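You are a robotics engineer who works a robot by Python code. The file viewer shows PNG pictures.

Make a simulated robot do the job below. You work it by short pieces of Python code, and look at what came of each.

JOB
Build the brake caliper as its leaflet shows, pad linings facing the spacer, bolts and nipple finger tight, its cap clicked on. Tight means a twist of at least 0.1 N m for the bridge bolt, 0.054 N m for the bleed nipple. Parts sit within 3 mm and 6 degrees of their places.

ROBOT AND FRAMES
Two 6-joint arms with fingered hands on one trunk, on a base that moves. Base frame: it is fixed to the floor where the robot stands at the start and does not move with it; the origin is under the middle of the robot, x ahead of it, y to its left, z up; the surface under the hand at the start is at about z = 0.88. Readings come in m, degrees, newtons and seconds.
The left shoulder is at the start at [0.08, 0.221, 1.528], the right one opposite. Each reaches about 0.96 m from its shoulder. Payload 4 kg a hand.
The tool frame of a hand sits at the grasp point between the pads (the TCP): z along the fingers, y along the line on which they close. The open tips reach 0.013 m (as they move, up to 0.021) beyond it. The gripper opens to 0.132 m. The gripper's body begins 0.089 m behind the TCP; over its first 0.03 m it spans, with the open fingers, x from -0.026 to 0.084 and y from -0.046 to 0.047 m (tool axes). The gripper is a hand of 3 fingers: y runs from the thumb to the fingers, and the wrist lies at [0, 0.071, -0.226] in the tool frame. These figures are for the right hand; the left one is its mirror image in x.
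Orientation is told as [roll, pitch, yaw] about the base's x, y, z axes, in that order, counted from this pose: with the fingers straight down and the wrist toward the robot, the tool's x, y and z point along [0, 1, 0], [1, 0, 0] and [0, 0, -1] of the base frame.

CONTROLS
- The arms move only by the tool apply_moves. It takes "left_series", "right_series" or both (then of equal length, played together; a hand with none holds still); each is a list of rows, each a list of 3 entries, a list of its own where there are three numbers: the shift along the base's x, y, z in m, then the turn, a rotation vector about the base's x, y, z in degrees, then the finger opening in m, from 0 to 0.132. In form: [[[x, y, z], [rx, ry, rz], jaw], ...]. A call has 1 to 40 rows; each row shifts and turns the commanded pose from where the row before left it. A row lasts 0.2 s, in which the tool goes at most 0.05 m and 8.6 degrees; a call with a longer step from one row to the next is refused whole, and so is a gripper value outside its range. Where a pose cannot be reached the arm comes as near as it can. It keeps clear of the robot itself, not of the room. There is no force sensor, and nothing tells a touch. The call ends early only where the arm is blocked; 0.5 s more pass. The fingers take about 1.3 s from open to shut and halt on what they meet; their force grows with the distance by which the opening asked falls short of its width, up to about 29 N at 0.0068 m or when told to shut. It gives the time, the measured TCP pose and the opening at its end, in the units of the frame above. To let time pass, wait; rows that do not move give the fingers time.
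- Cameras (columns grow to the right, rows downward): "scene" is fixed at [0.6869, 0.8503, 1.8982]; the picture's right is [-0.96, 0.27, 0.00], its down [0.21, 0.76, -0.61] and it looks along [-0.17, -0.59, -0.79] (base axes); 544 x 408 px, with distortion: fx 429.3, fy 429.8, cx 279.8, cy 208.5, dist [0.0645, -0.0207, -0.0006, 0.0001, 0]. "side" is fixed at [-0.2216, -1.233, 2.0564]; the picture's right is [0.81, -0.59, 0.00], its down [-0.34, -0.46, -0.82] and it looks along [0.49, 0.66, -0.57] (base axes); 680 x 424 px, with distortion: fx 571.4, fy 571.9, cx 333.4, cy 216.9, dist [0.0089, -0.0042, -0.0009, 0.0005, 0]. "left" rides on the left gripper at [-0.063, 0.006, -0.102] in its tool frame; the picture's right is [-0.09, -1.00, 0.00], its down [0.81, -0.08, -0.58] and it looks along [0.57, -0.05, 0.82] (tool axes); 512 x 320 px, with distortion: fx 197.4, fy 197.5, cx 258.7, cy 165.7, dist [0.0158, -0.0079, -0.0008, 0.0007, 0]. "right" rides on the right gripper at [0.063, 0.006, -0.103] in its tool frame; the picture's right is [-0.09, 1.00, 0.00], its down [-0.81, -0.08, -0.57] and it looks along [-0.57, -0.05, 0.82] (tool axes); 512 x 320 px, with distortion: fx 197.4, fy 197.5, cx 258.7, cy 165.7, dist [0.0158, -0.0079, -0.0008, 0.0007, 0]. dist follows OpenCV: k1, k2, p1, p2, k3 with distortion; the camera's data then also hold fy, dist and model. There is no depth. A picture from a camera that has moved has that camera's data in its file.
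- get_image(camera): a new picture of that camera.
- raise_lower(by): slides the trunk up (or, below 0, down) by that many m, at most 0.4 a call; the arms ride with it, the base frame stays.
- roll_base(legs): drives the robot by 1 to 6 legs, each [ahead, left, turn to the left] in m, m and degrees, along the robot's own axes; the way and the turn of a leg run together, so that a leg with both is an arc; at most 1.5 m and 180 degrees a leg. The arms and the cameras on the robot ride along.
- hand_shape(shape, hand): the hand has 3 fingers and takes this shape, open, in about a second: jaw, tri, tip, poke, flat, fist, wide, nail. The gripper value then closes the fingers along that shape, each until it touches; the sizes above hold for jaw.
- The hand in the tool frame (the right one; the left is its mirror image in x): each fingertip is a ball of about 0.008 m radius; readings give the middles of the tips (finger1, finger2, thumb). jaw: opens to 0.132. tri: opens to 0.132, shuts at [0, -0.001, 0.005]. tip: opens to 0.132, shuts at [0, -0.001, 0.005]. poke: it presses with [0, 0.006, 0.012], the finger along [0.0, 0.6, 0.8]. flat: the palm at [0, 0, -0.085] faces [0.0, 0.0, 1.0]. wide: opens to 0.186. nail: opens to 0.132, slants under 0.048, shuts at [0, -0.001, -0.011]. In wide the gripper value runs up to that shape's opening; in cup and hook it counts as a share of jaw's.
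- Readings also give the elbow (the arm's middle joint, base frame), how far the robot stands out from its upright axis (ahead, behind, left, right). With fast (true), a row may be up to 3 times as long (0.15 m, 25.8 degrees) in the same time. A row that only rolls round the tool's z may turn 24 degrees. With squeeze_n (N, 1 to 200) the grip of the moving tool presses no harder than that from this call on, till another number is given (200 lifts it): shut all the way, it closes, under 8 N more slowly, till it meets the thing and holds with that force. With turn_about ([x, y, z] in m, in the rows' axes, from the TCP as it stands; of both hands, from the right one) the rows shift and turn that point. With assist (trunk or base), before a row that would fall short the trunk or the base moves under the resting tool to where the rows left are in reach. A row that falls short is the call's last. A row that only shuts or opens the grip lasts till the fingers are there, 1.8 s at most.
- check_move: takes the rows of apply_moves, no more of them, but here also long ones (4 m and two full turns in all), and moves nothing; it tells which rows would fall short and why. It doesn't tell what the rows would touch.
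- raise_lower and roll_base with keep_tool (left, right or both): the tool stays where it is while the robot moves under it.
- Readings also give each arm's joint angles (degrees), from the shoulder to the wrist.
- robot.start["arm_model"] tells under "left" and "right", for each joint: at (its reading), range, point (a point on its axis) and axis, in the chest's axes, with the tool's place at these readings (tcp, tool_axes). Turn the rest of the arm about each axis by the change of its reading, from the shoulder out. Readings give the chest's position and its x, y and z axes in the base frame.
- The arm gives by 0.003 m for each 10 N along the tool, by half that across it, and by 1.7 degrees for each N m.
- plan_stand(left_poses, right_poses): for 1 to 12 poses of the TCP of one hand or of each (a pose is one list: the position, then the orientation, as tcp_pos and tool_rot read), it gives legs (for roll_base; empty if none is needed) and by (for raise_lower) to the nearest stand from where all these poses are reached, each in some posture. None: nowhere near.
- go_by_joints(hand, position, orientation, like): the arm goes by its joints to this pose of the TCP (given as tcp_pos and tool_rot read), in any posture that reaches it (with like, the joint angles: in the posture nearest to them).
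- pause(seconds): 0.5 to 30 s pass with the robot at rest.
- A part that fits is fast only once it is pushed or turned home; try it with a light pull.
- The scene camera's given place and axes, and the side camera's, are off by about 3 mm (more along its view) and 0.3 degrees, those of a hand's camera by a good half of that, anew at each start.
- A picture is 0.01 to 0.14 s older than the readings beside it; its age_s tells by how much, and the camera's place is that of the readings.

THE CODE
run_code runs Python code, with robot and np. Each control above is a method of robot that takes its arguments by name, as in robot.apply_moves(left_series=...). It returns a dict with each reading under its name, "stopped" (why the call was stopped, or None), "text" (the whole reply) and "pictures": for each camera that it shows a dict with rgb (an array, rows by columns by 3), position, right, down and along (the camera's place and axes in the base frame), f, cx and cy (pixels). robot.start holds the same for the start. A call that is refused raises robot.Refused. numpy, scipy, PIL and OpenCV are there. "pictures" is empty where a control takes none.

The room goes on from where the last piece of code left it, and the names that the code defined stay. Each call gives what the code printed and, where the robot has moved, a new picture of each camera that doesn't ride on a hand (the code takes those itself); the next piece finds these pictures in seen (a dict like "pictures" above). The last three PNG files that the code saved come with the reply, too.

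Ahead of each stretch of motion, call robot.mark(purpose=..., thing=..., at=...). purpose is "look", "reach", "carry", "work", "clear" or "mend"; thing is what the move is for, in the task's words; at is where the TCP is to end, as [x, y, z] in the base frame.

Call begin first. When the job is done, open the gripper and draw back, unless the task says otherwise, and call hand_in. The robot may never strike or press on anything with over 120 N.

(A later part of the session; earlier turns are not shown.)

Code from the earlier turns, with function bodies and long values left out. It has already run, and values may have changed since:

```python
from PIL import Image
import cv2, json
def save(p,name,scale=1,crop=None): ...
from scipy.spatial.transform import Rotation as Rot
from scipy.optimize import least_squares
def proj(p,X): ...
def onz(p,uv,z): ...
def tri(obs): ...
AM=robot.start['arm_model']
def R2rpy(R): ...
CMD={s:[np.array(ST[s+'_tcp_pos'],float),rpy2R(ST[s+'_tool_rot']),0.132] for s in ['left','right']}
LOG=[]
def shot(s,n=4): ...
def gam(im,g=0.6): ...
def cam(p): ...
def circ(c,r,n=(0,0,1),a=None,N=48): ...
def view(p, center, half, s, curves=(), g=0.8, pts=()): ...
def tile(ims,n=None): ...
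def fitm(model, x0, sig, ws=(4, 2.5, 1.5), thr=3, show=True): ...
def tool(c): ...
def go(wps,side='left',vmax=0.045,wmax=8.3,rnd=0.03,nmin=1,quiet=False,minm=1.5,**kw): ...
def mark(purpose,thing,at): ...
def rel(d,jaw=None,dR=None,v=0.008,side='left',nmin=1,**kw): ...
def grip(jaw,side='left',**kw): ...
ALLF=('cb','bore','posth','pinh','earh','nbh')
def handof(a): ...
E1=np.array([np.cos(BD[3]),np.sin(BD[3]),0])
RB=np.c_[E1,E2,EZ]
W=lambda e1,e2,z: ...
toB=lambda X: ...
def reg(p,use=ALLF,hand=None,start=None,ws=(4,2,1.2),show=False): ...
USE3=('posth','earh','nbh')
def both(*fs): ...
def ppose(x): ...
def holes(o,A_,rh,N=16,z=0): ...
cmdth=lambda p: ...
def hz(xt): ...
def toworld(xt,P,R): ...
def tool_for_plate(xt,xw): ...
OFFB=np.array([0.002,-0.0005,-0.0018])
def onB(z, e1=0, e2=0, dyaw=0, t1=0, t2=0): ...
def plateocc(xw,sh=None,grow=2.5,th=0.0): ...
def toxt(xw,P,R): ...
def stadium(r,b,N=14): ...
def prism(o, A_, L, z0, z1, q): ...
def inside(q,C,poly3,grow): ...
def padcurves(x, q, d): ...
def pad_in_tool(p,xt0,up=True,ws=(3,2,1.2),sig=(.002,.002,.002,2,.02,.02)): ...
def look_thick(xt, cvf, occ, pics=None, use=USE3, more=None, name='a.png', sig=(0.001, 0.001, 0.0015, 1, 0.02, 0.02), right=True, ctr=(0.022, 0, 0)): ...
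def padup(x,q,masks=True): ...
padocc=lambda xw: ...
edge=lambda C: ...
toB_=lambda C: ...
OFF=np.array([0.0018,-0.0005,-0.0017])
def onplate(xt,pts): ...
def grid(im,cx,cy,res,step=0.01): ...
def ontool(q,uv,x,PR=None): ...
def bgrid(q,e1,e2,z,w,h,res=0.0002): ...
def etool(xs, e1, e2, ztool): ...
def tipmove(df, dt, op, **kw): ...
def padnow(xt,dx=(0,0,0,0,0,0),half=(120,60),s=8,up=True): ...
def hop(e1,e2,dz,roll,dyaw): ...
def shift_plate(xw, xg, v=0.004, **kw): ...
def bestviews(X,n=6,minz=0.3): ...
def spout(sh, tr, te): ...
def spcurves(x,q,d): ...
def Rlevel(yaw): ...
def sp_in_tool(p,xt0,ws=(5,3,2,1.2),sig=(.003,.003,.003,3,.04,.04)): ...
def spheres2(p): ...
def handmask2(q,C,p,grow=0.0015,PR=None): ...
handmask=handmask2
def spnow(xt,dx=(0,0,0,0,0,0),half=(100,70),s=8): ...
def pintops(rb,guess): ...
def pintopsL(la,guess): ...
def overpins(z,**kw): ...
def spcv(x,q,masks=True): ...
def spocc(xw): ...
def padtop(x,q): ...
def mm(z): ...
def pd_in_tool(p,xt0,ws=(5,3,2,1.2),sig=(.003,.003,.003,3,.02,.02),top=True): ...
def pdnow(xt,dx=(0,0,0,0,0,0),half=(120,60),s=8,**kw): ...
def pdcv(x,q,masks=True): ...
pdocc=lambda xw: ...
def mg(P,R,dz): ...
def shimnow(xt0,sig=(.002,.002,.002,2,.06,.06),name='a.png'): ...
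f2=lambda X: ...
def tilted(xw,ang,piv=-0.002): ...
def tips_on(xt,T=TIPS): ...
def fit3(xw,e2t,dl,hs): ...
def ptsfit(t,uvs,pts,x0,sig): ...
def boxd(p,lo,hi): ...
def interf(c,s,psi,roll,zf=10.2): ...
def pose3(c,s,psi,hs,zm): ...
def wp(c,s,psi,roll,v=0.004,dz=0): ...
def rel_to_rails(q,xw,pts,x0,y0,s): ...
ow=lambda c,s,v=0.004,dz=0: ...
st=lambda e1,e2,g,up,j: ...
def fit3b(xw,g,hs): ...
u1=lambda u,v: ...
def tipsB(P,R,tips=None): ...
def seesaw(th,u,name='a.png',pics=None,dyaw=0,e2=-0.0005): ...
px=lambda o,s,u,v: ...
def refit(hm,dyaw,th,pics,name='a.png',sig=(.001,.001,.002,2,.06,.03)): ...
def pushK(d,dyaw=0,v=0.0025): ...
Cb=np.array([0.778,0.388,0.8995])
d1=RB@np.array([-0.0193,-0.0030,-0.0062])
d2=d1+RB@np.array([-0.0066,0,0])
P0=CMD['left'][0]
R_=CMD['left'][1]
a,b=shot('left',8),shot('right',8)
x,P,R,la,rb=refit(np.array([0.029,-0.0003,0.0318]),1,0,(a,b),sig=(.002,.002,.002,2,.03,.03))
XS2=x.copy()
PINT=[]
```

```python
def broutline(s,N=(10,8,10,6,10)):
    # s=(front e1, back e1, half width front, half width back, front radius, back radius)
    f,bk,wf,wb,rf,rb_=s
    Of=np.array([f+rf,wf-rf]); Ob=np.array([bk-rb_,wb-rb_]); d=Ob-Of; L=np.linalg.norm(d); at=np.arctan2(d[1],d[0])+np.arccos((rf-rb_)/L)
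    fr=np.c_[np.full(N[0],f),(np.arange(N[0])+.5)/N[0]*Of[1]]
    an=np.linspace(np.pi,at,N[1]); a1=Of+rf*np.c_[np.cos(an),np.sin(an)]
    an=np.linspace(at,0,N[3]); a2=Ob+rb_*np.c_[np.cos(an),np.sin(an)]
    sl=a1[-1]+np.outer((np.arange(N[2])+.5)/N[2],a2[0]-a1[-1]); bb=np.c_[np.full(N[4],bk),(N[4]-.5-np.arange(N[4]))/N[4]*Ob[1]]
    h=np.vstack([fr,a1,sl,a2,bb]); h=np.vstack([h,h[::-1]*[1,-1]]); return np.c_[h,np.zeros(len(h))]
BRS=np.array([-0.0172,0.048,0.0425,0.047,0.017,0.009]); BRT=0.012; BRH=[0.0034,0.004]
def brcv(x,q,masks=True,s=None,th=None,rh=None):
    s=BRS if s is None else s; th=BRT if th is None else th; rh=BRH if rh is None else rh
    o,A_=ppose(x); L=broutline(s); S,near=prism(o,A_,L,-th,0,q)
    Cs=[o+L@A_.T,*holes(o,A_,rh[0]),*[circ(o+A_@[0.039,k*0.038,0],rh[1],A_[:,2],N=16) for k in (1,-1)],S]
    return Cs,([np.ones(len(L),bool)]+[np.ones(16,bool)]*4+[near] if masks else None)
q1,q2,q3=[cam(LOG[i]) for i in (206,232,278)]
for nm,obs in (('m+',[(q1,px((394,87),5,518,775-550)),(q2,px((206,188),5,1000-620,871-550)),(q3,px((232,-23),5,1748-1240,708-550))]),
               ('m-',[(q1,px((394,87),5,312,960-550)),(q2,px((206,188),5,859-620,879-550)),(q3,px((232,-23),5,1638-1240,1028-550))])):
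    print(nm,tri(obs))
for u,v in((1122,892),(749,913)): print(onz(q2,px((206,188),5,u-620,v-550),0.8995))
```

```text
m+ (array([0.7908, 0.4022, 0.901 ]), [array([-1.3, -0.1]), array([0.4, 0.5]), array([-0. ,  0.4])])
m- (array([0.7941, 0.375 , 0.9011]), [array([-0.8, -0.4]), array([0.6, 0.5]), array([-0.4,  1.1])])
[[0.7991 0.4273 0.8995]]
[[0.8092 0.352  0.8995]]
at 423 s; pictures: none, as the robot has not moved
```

```python
print(AM['left']['range'])
Cb=np.array([0.780,0.3875,0.9035])
for dz in (-0.2,-0.1,0,0.06,0.12):
    print(dz,[(y,mg(Cb,Rlevel(y),dz)) for y in (-172,-166,-160)])
for roll in (3,6,9):
    Rr=Rot.from_rotvec(E1*roll,degrees=True).as_matrix()
    print('roll',roll,[(y,mg(Cb,Rr@Rlevel(y),0)) for y in (-172,-166,-160)])
```

```text
[[-107.0, 107.0], [-66.0, 124.0], [0.0, 0.0], [2.0, 147.0], [-164.0, 164.0], [-115.0, 115.0], [-172.0, 172.0]]
-0.2 [(-172, (np.float64(-1.1), [16, 41, 0, 77, 5, -77, 173])), (-166, (np.float64(-7.2), [15, 40, 0, 77, 1, -77, 179])), (-160, (np.float64(-2.7), [14, 41, 0, 77, -4, -77, -175]))]
-0.1 [(-172, (np.float64(0.3), [16, 36, 0, 67, 6, -64, 172])), (-166, (np.float64(-7.0), [15, 36, 0, 67, 1, -63, 179])), (-160, (np.float64(-1.7), [14, 36, 0, 67, -4, -64, -174]))]
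0 [(-172, (np.float64(2.5), [16, 37, 0, 49, 7, -47, 169])), (-166, (np.float64(-6.7), [15, 37, 0, 49, 1, -46, 179])), (-160, (np.float64(-0.0), [14, 37, 0, 49, -5, -46, -172]))]
0.06 [(-172, (np.float64(6.2), [16, 43, 0, 27, 10, -31, 166])), (-166, (np.float64(-6.2), [15, 43, 0, 27, 1, -30, 178])), (-160, (np.float64(2.6), [14, 43, 0, 27, -7, -31, -169]))]
0.12 [(-172, None), (-166, None), (-160, None)]
roll 3 [(-172, (np.float64(0.7), [15, 37, 0, 50, 3, -46, 171])), (-166, (np.float64(-7.5), [14, 36, 0, 50, -3, -46, -179])), (-160, (np.float64(1.8), [13, 37, 0, 49, -9, -46, -170]))]
roll 6 [(-172, (np.float64(-1.1), [13, 36, 0, 50, -1, -46, 173])), (-166, (np.float64(-5.6), [13, 36, 0, 50, -7, -46, -178])), (-160, (np.float64(3.7), [12, 36, 0, 49, -13, -46, -168]))]
roll 9 [(-172, (np.float64(-3.0), [12, 36, 0, 50, -6, -46, 175])), (-166, (np.float64(-3.7), [12, 36, 0, 50, -12, -46, -176])), (-160, (np.float64(5.7), [11, 36, 0, 49, -18, -46, -166]))]
at 423 s; pictures: none, as the robot has not moved
```

```python
Rb=Rlevel(-156.5); Pg=np.array([0.780,0.3875,0.9035])+OFF
mark('reach','bridge',Pg)
P0=CMD['left'][0]
go([(np.array([0.74,0.29,0.985]),Rb,0.088),(Pg+[0,0,0.036],Rb,0.088,0.03)],rnd=0.05)
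a=shot('left',8); save(gam(np.array(Image.fromarray(a['rgb']).resize((1536,960),Image.BICUBIC)),0.75),'a.png')
```

```text
left pos [0.7824 0.3886 0.9398] rot [0.1, 0.0, -156.5] err mm [0.6 1.6 2. ] deg [-0.1 -0.  -0. ] open 0.089 q [13.7, 35.3, 0.0, 58.8, -7.6, -54.6, -167.9] t 426.3
at 426 s; pictures: scene, side, a.png
```

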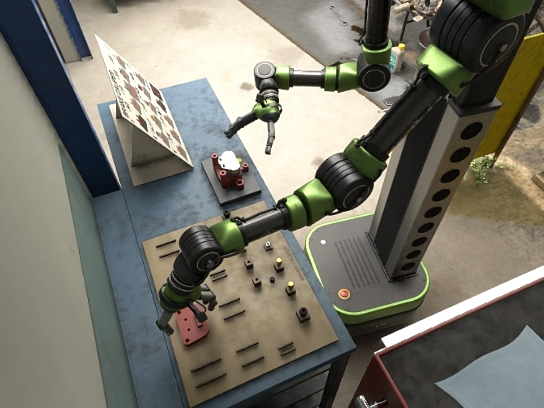

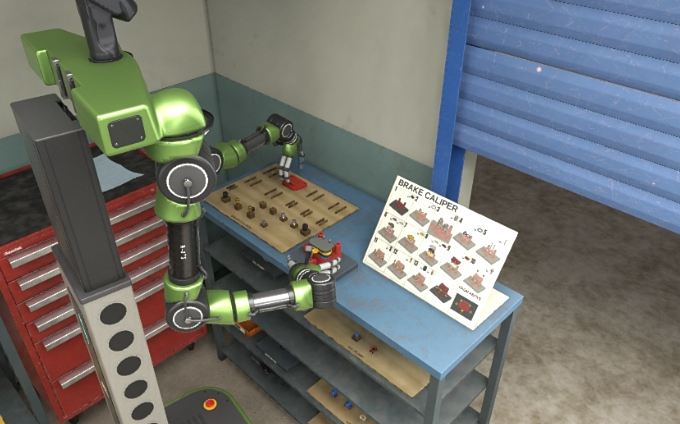

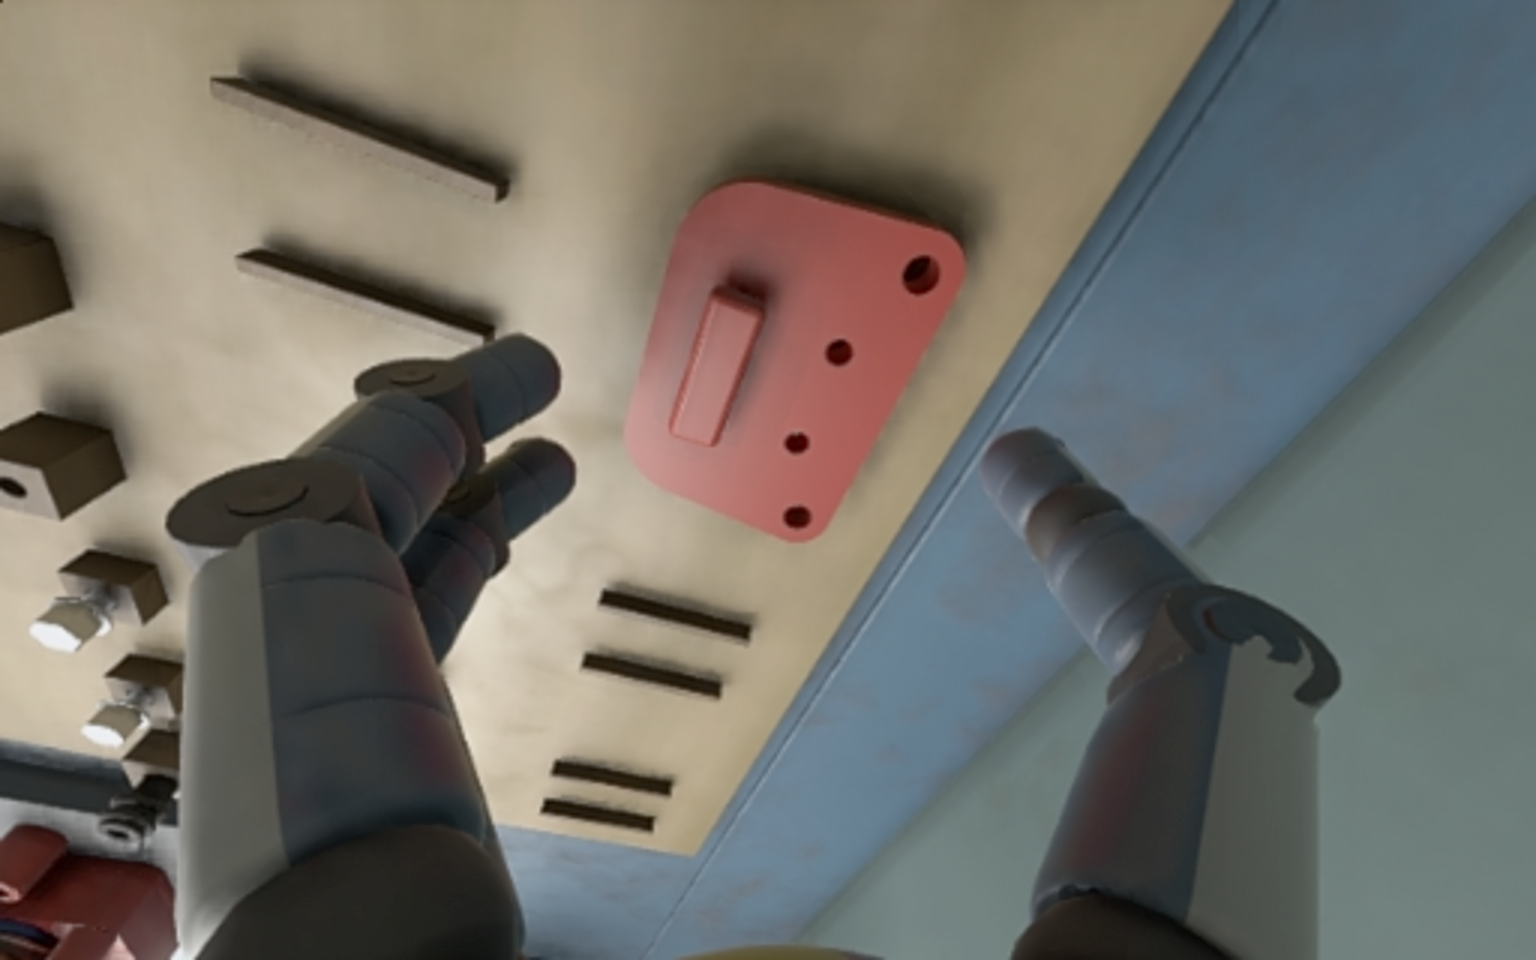

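```python
q=cam(a); Hp=np.array([[0.039,0.038,0],[0.029,0.014,0],[0.029,-0.014,0],[0.039,-0.038,0]])
uvs=np.array([px((0,0),3,*u) for u in((921,274),(839,352),(796,442),(797,516))])
def fitpts(q,uvs,pts,x0,sig):
    f=lambda x:(lambda o,A_: np.r_[(proj(q,o+np.array(pts)@A_.T)-uvs).ravel(),(x-x0)/sig*0.3])(*ppose(x))
    s=least_squares(f,x0,x_scale=sig); print('res',np.round(s.fun[:-6],2)); return s.x
xb=fitpts(q,uvs,Hp,np.array([0.7644,0.385,0.8995,8.5,0,0]),np.array([.01,.01,.01,5,.002,.002])); print(xb)
q2=cam(LOG[232]); 
xb2=fitpts(q2,np.array([px((206,188),5,u-620,v-550) for u,v in((1122,892),(1000,871),(859,879),(749,913))]),Hp,xb,np.array([.01,.01,.002,5,.002,.002])); print(xb2)
def m(z):
    s=z[12:18]; out=[]
    for qq,xx in((q,z[:6]),(q2,z[6:12])):
        Cs,Ms=brcv(xx,qq,True,s,z[18],z[19:21]); near=Ms[-1]
        if qq is q: Ms[0]=np.ones(len(near),bool)
        out+=[(qq,C,'any',True,k) for C,k in zip(Cs,Ms)]
    return out
z0=np.r_[xb,xb2,BRS,BRT,BRH]; sg=np.r_[.001,.001,.002,1,.005,.005,.001,.001,.002,1,.005,.005,[.003]*6,.002,.0005,.0005]
z,E=fitm(m,z0,sg,ws=(4,2.5,1.5,1.2)); print(z[:6],z[6:12],z[12:]*1e3)
M=m(z); save(tile([view(qq,Cb,h,s,[np.vstack([k[1][k[4]] for k in M if k[0] is qq])],g=0.7) for qq,h,s in((q,(70,70),7),(q2,(60,60),8))]),'a.png')
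```

```text
res [-0.01  0.08 -0.08 -0.13  0.15 -0.07 -0.05  0.12]
[ 0.7637  0.385   0.9009  7.6238  0.0001 -0.0001]
res [ 0.03  0.01  0.04 -0.02 -0.05  0.02 -0.02  0.  ]
[ 0.7653  0.3844  0.8996  7.6727  0.0001 -0.0001]
n 341 median px 0.08 sd [0.0003 0.0002 0.0007 0.2296 0.0081 0.0086 0.0008 0.0003 0.0005 0.4359 0.0051 0.0047 0.0003 0.0002 0.0003 0.0002 0.0007 0.0007 0.0003 0.0001 0.0001]
[ 0.7638  0.3849  0.901   7.6957 -0.0004 -0.0027] [0.765  0.3848 0.8999 7.421  0.0024 0.0011] [-16.9145  48.911   42.9273  48.0159  18.9706   9.9505  11.8253   3.3791   4.294 ]
at 426 s; pictures: a.png
```

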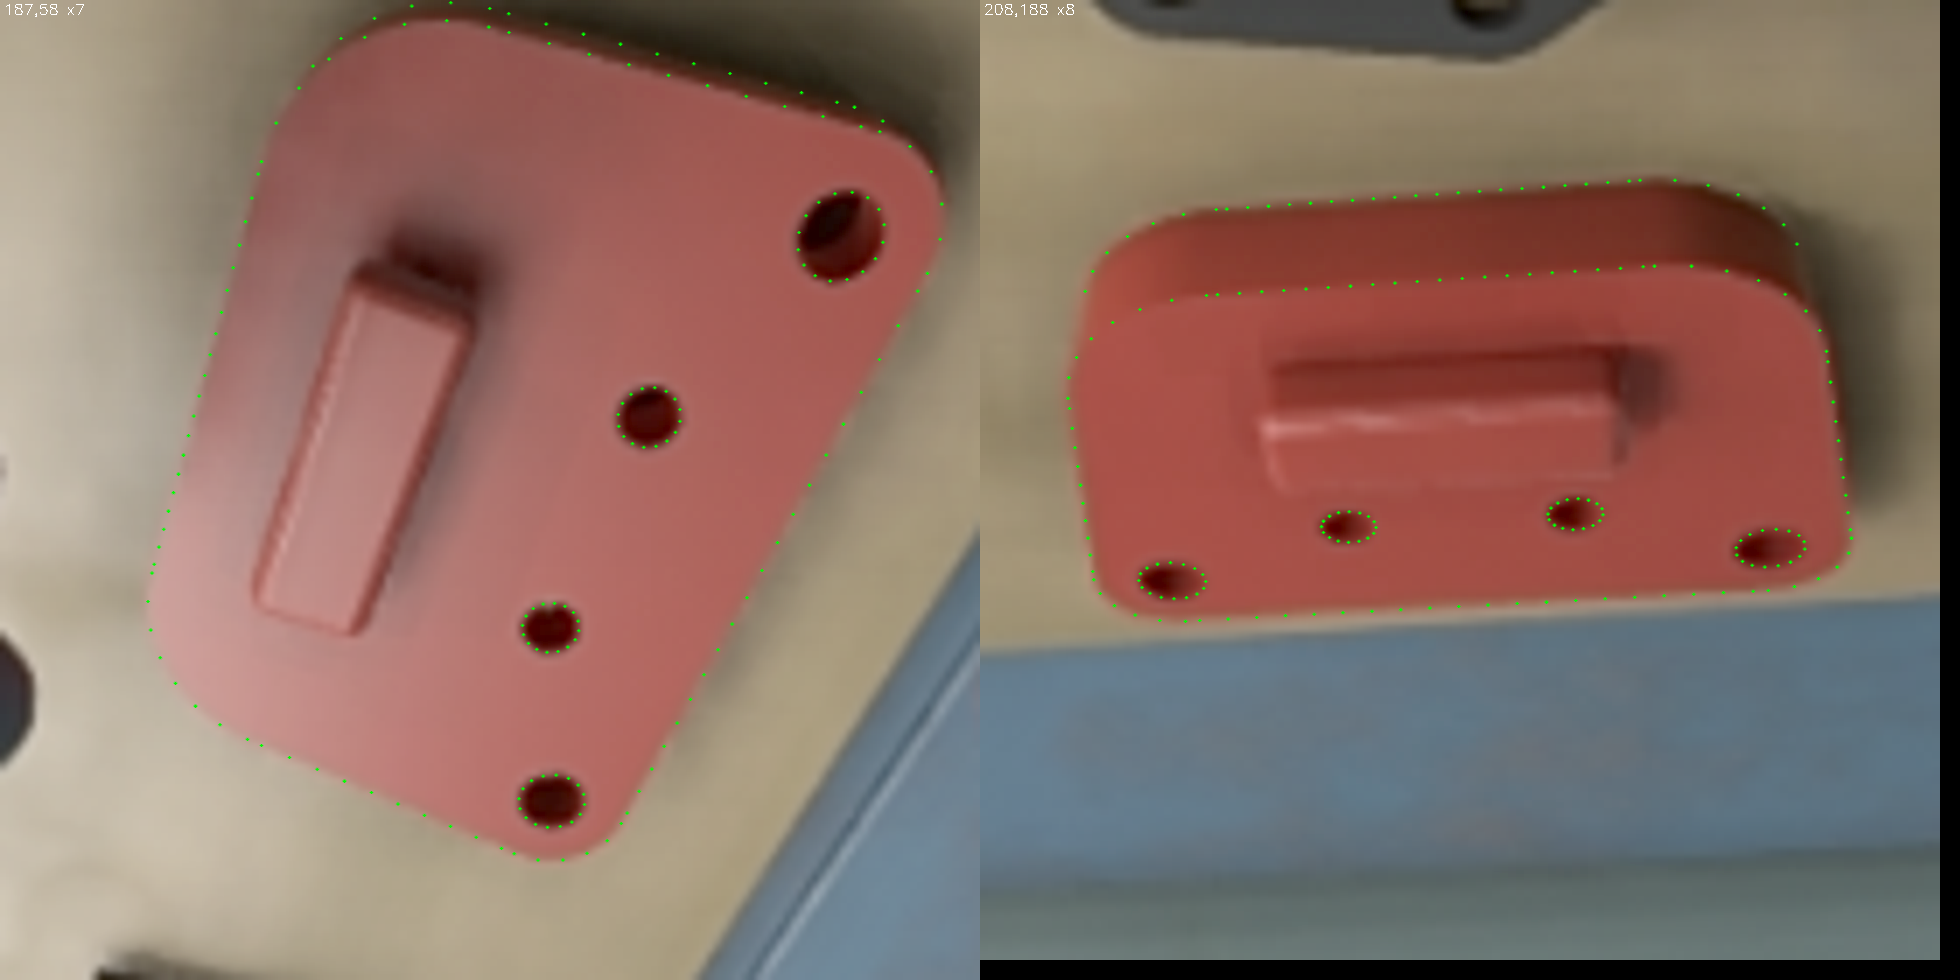

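```python
BRS=np.array([-0.01692,0.04892,0.04295,0.048,0.019,0.00995]); BRT=0.0119; BRH=[0.00338,0.0043]
xb=z[:6].copy(); o,A_=ppose(xb); P,R=tool(q); Rb=Rlevel(-158.3)
Pt=o+A_@[0.0163,0.0005,0]+[0,0,0.003]
Pc=CMD['left'][0]+(Pt-P); print(Pc,mg(Pc,Rb,0))
go([(Pc+[0,0,0.014],Rb,0.084,0.02),(Pc,Rb,0.084,0.007)],rnd=0.004,minm=0.5)
def fitbr(a,x0,sig=(.001,.001,.002,1,.01,.01),q=None,show=True):
    q=q or cam(a); PR=tool(q); mk=[k&handmask(q,C,a,grow=0.001,PR=PR) for C,k in zip(*brcv(x0,q))]
    m=lambda x:[(q,C,'any',True,k) for C,k in zip(brcv(x,q,False)[0],mk)]
    x,E=fitm(m,x0,sig,ws=(4,2.5,1.2),show=show); M=m(x); o,A_=ppose(x)
    print('bridge',x,'tips on it',np.round([(PR[0]+PR[1]@np.array(t)-o)@A_*1e3 for t in a['tips']],1).tolist())
    save(view(q,o+A_@[0.016,0,0],(110,90),6,[np.vstack([k[1][k[4]] for k in M])],g=0.7),'a.png'); return x,PR
a=shot('left',8); xb,(P,R)=fitbr(a,xb)
```

```text
[0.7806 0.3858 0.9008] (np.float64(2.8), [14, 37, 0, 50, -7, -47, -169])
left pos [0.7804 0.3856 0.9029] rot [0.2, -0.3, -158.1] err mm [-0.2 -0.2  2.1] deg [-0.3  0.2  0.2] open 0.0837 q [13.7, 35.8, 0.0, 51.6, -6.8, -48.1, -169.0] t 428.4
n 168 median px 0.09 sd [0.0001 0.0001 0.0003 0.1736 0.0075 0.0047]
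bridge [ 0.764   0.3839  0.9006  7.5675  0.0005 -0.0053] tips on it [[-35.2, -1.1, -2.4], [-29.8, -23.6, -2.6], [64.9, 12.6, -1.2]]
at 428 s; pictures: scene, side, a.png
```

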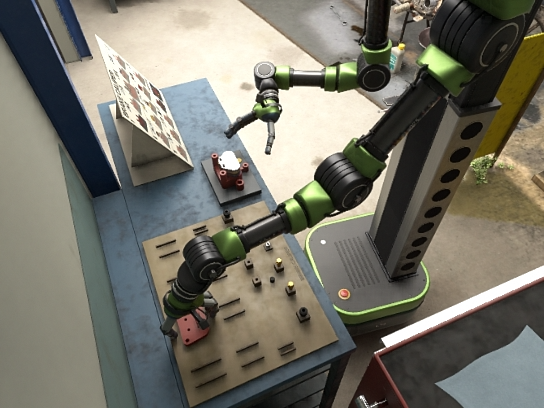

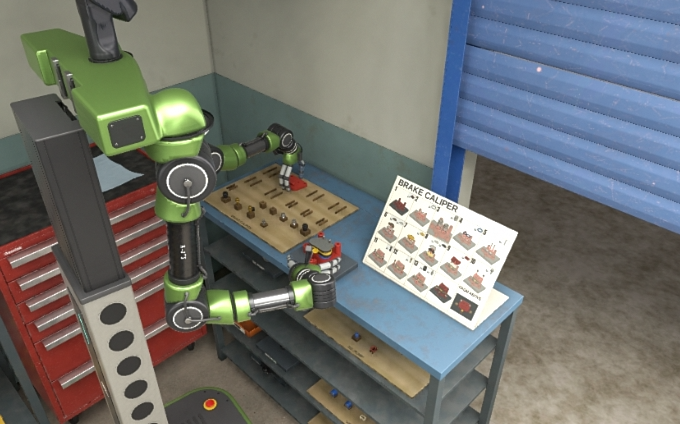

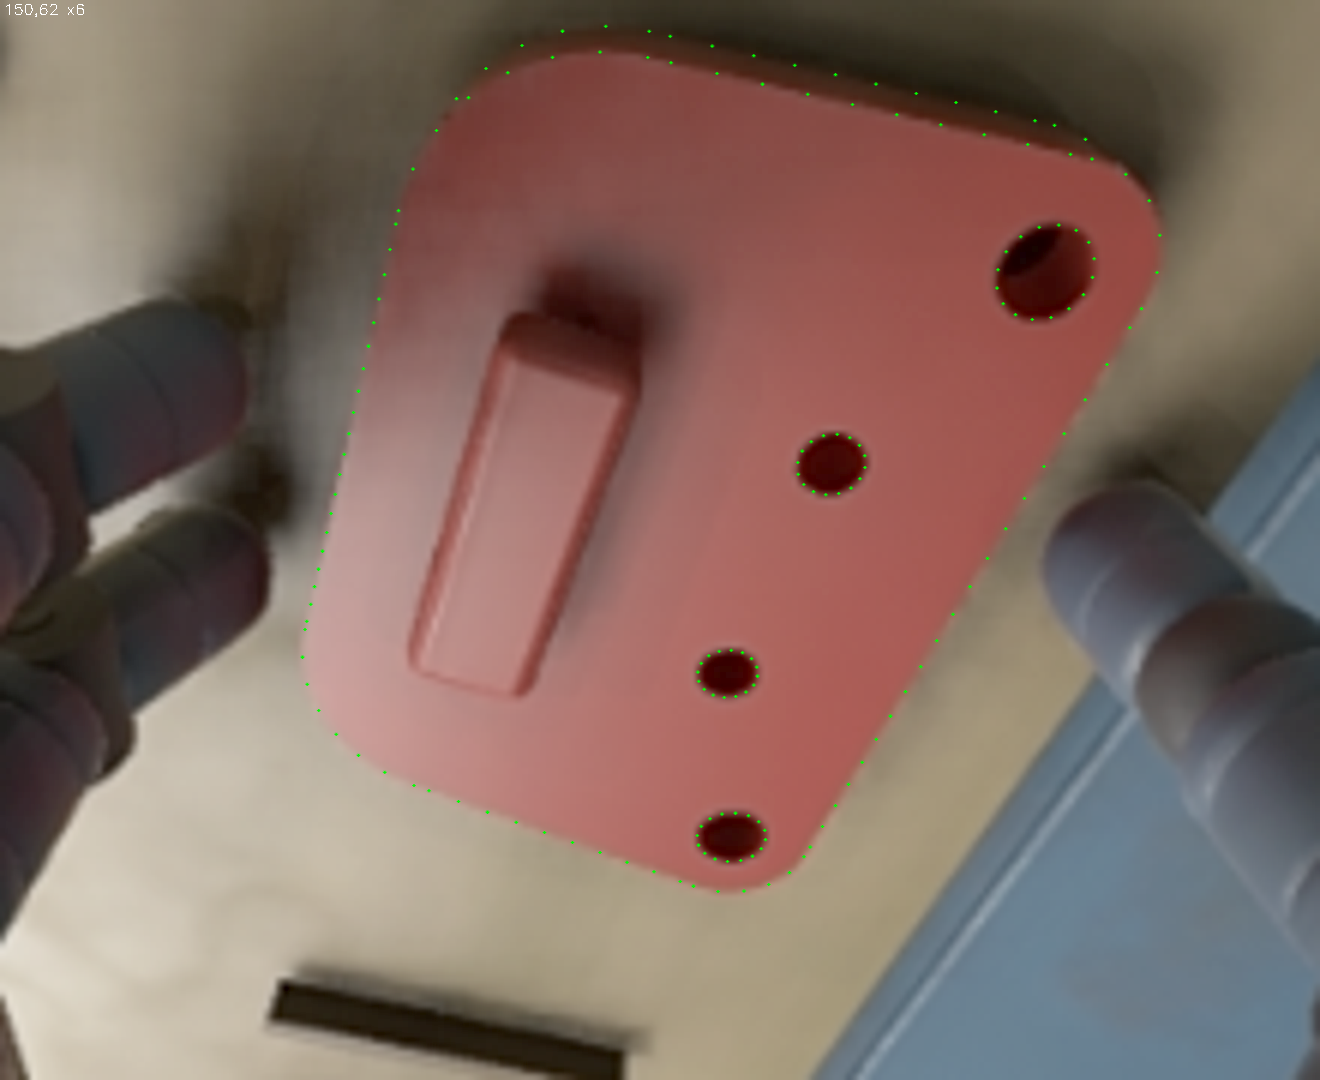

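```python
grip(0.05,squeeze_n=20)
a=shot('left',8); xb,(P,R)=fitbr(a,xb); print(toxt(xb,P,R))
```

```text
opening 0.0613 [[-0.0116, 0.0368, 0.0061], [0.0116, 0.0427, 0.0044], [-0.0005, -0.0376, 0.0044]] [0.7801, 0.3852, 0.9028] t 429.4
n 151 median px 0.07 sd [0.0001 0.0001 0.0003 0.1662 0.0079 0.0046]
bridge [ 0.7629  0.3839  0.9002  9.1262 -0.0062 -0.0054] tips on it [[-21.1, 3.1, -3.7], [-21.8, -20.9, -1.7], [53.9, 8.5, -2.9]]
[ -0.0169   0.004   -0.0022 -12.6514  -0.0135  -0.0062]
at 429 s; pictures: scene, side, a.png
```

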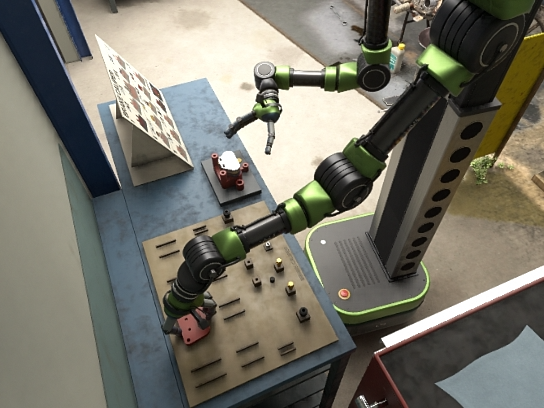

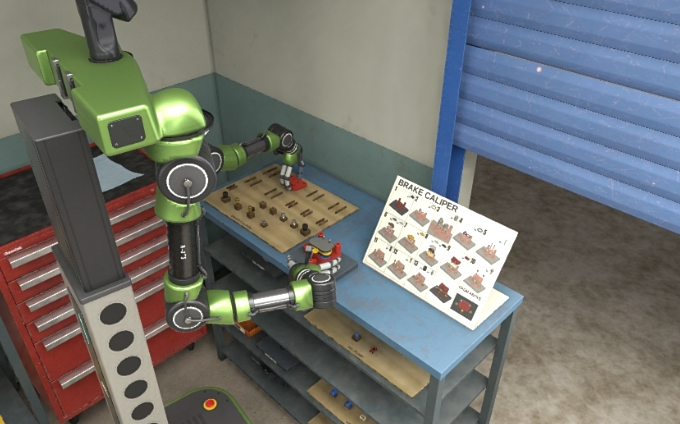

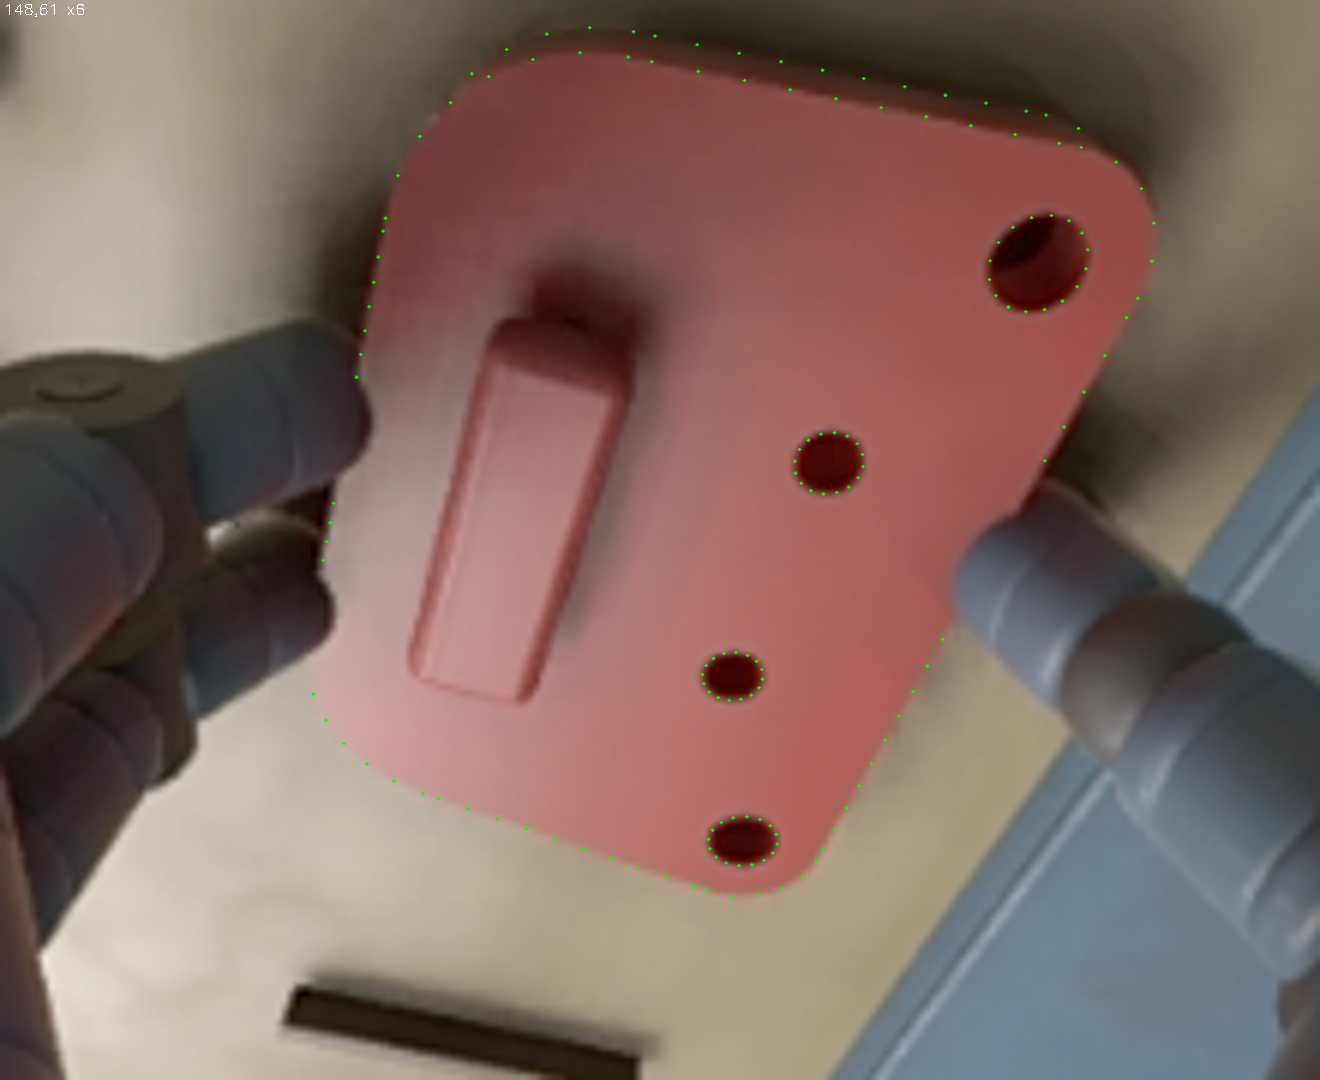

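```python
xtb=toxt(xb,P,R)
Pp,Rp=tool_for_plate(xtb,onB(0.045)) if False else (None,None)
mark('carry','bridge',W(0.016,0,0.048))
rel([-0.001,-0.002,0.022],v=0.008)
a=shot('left',8); xb,(P,R)=fitbr(a,toworld(xtb,*tool(cam(a))),sig=(.001,.001,.002,2,.03,.03)); print(toxt(xb,P,R))
```

```text
left pos [0.7798 0.3842 0.9237] rot [0.2, -0.3, -158.1] err mm [0.2 0.4 0.9] deg [-0.3  0.2  0.2] open 0.0614 q [13.6, 34.8, 0.0, 57.1, -6.6, -52.4, -169.5] t 430.6
n 150 median px 0.09 sd [0.0001 0.0001 0.0003 0.1713 0.0083 0.0048]
bridge [ 0.7627  0.3829  0.9216  9.4345 -0.0099 -0.009 ] tips on it [[-21.3, 3.1, -3.6], [-22.1, -20.8, -1.6], [53.7, 8.3, -2.9]]
[ -0.0167   0.0039  -0.0023 -12.4337  -0.015   -0.0071]
at 431 s; pictures: scene, side, a.png
```

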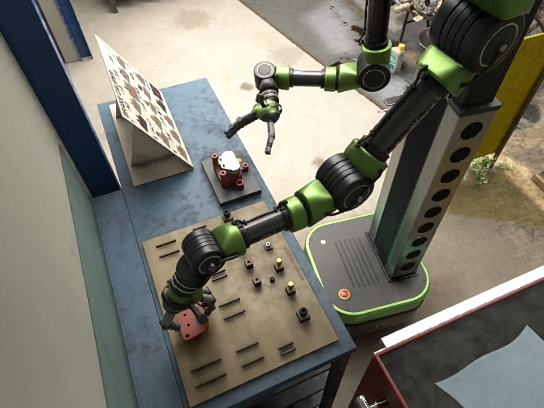

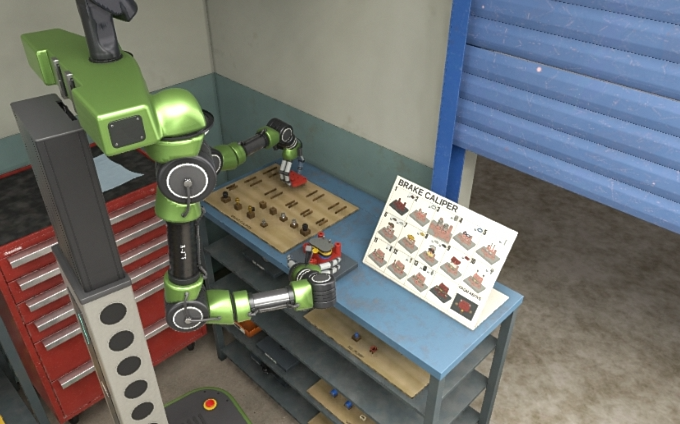

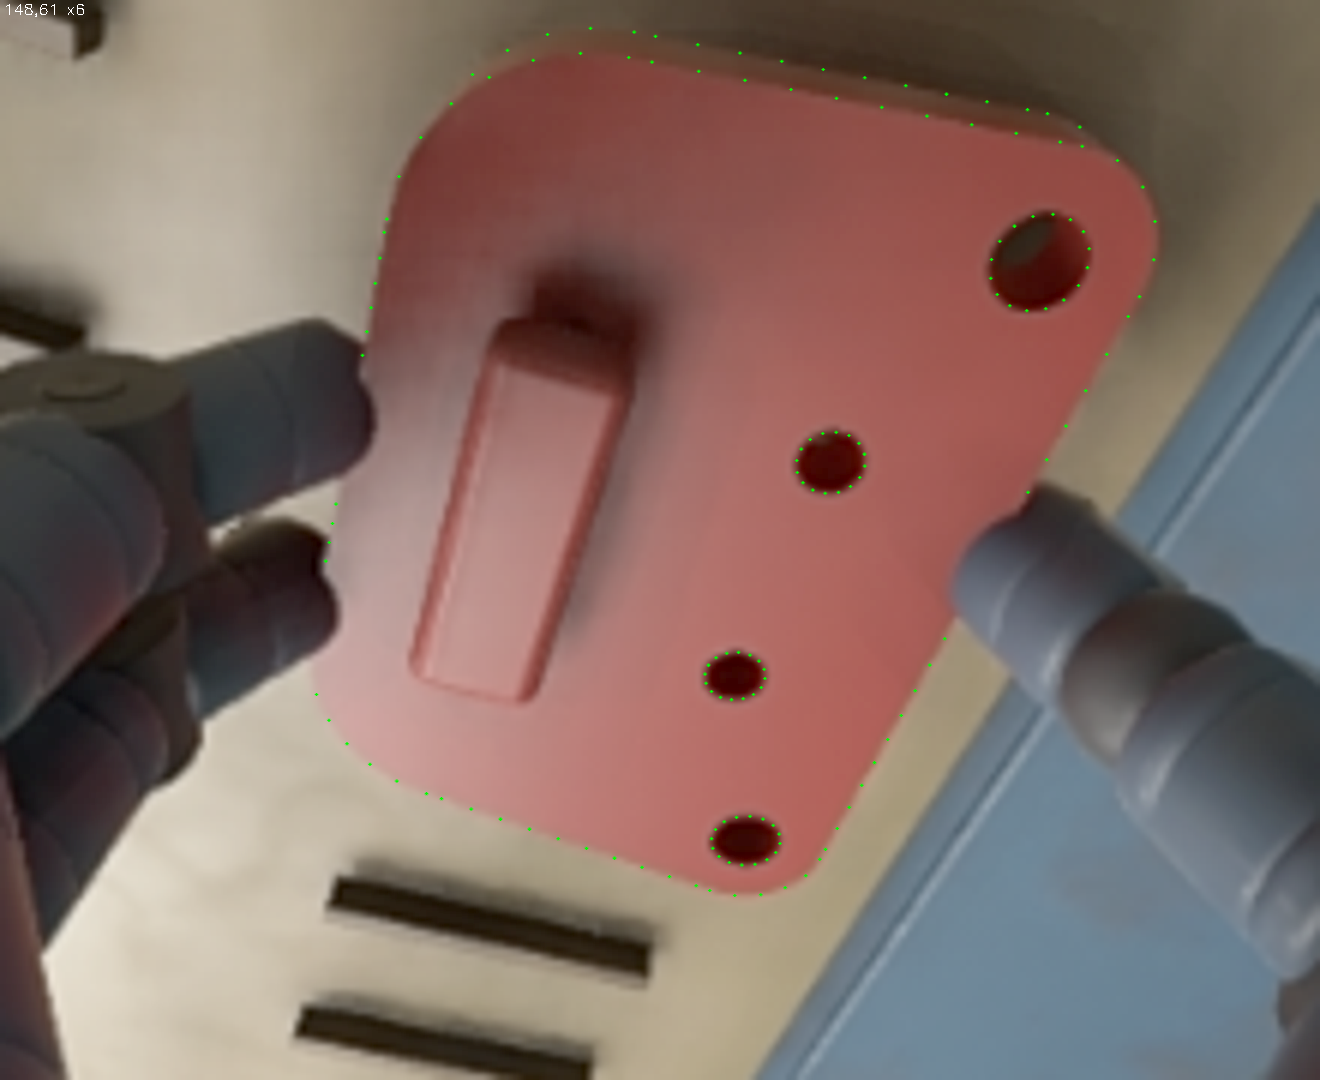

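```python
xtb=toxt(xb,P,R)
xg=onB(0.0425+0.012+0.006,-0.0007,-0.0007,1.2); Pt,Rt=tool_for_plate(xtb,xg); print(Pt,R2rpy(Rt))
go([(np.array([0.755,0.32,0.985]),CMD['left'][1],0.05,0.035),(Pt+OFFB+[0.015,0.05,0.016],Rt,0.05,0.04),(Pt+OFFB+[0,0,0.008],Rt,0.05,0.02),(Pt+OFFB,Rt,0.05,0.008)],rnd=0.03)
def brocc(xw,grow=2.5):
    def f(p,C):
        o,A_=ppose(xw); L=broutline(BRS); pts=np.vstack([o+L@A_.T,o+L@A_.T-A_[:,2]*BRT]); poly=cv2.convexHull(proj(p,pts).astype(np.float32))
        below=((C-o)@A_[:,2])<0
        return np.array([cv2.pointPolygonTest(poly,(float(u),float(v)),True)<-grow for u,v in proj(p,C)])|~below
    return f
print(USE3,ALLF)
x,P,R,la,rb=look_thick(xtb,brcv,brocc,more=plateocc(XS2,th=0.03),ctr=(0.02,0,-0.008),sig=(.001,.001,.0015,1.5,.02,.02))
```

```text
[ 0.6044 -0.0623  0.9922] [   0.4065   -0.8585 -157.9872]
left pos [ 0.6061 -0.0611  0.9906] rot [0.6, -0.9, -158.1] err mm [-0.3  1.7  0.2] deg [-0.2 -0.  -0.1] open 0.0609 q [-37.1, 21.3, 0.0, 90.3, -32.4, -88.6, -126.6] t 435.3
('posth', 'earh', 'nbh') ('cb', 'bore', 'posth', 'pinh', 'earh', 'nbh')
n 224 median px 0.14 sd [0.0001 0.0001 0.0002 0.1833 0.0049 0.0046]
holes [array([28.843 , 14.3574, 59.3481]), array([ 29.8319, -13.6246,  59.5326])] yaw 2.02 tilt [0.0019 0.0067 1.    ] pred [29.1854  0.1113 59.3902] 1.13 corr [-0.8569 -1.2213  0.3805  0.1142 -1.159  -0.4132] [ 0.7273  0.3654 -0.5191  0.8774 -0.9694  1.5836]
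at 435 s; pictures: scene, side, a.png
```

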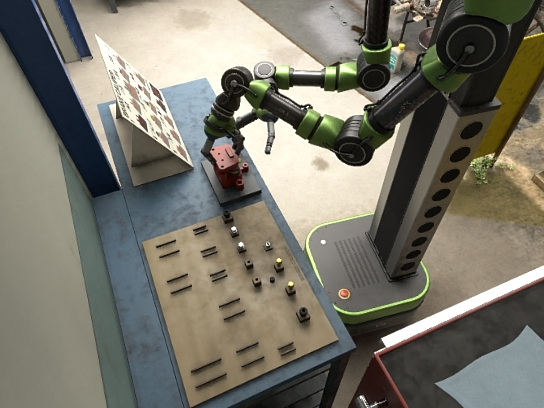

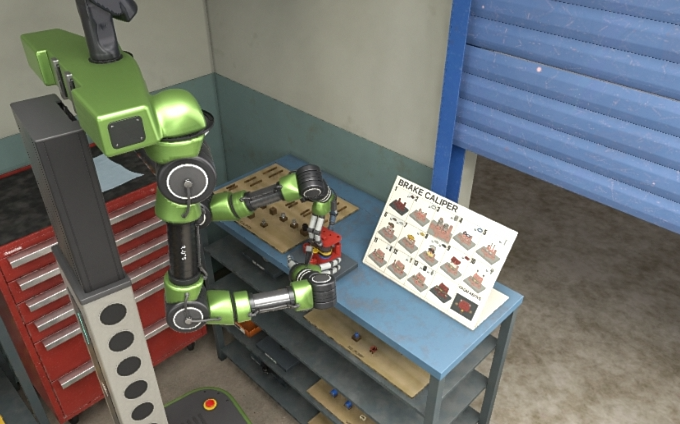

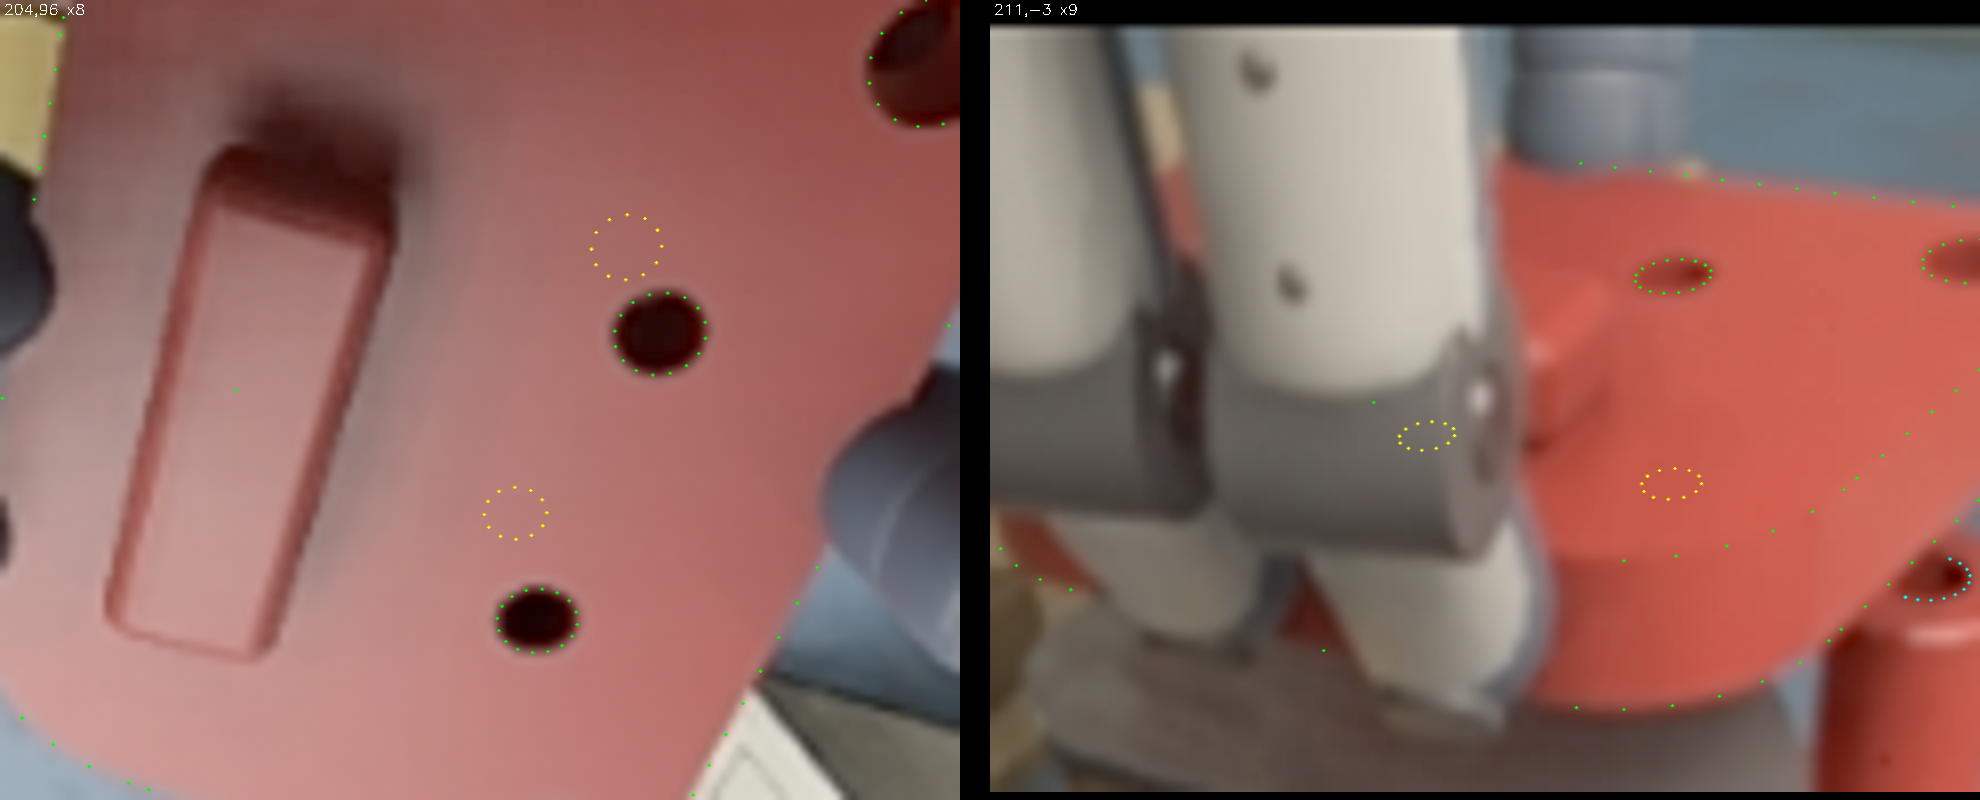

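```python
a,b=LOG[-2],LOG[-1]
o,A_=ppose(x)
save(tile([view(la,W(0.005,0.01,0.03),(120,130),4,[la['feat'],np.vstack(brcv(x,la)[0])],g=0.7),view(rb,W(0.005,0,0.025),(90,80),5,[rb['feat'],np.vstack(brcv(x,rb)[0])],g=0.7)]),'b.png')
# the right camera has not moved: register it on the last unoccluded picture
bprev=[p for p in LOG[:-2] if p['side']=='right'][-1]; aprev=LOG[bprev['i']-1]
rprev=reg(bprev,USE3,hand=dict(handof(aprev),extra=both(plateocc(XS2,th=0.03),lambda q,C: handmask(q,C,aprev,grow=0.0015,PR=tool(cam(aprev))))))
print(rprev['position'],rb['position'],(rb['position']-rprev['position'])*1e3, proj(rprev,W(0.029,0,0.05))-proj(rb,W(0.029,0,0.05)), proj(rprev,W(-0.01,-0.04,0.05))-proj(rb,W(-0.01,-0.04,0.05)))
```

```text
[ 0.4707 -0.1797  1.0614] [ 0.4708 -0.1797  1.0614] [ 0.0701 -0.0056 -0.0026] [[0.0781 0.0417]] [[0.081  0.0212]]
at 435 s; pictures: b.png
```

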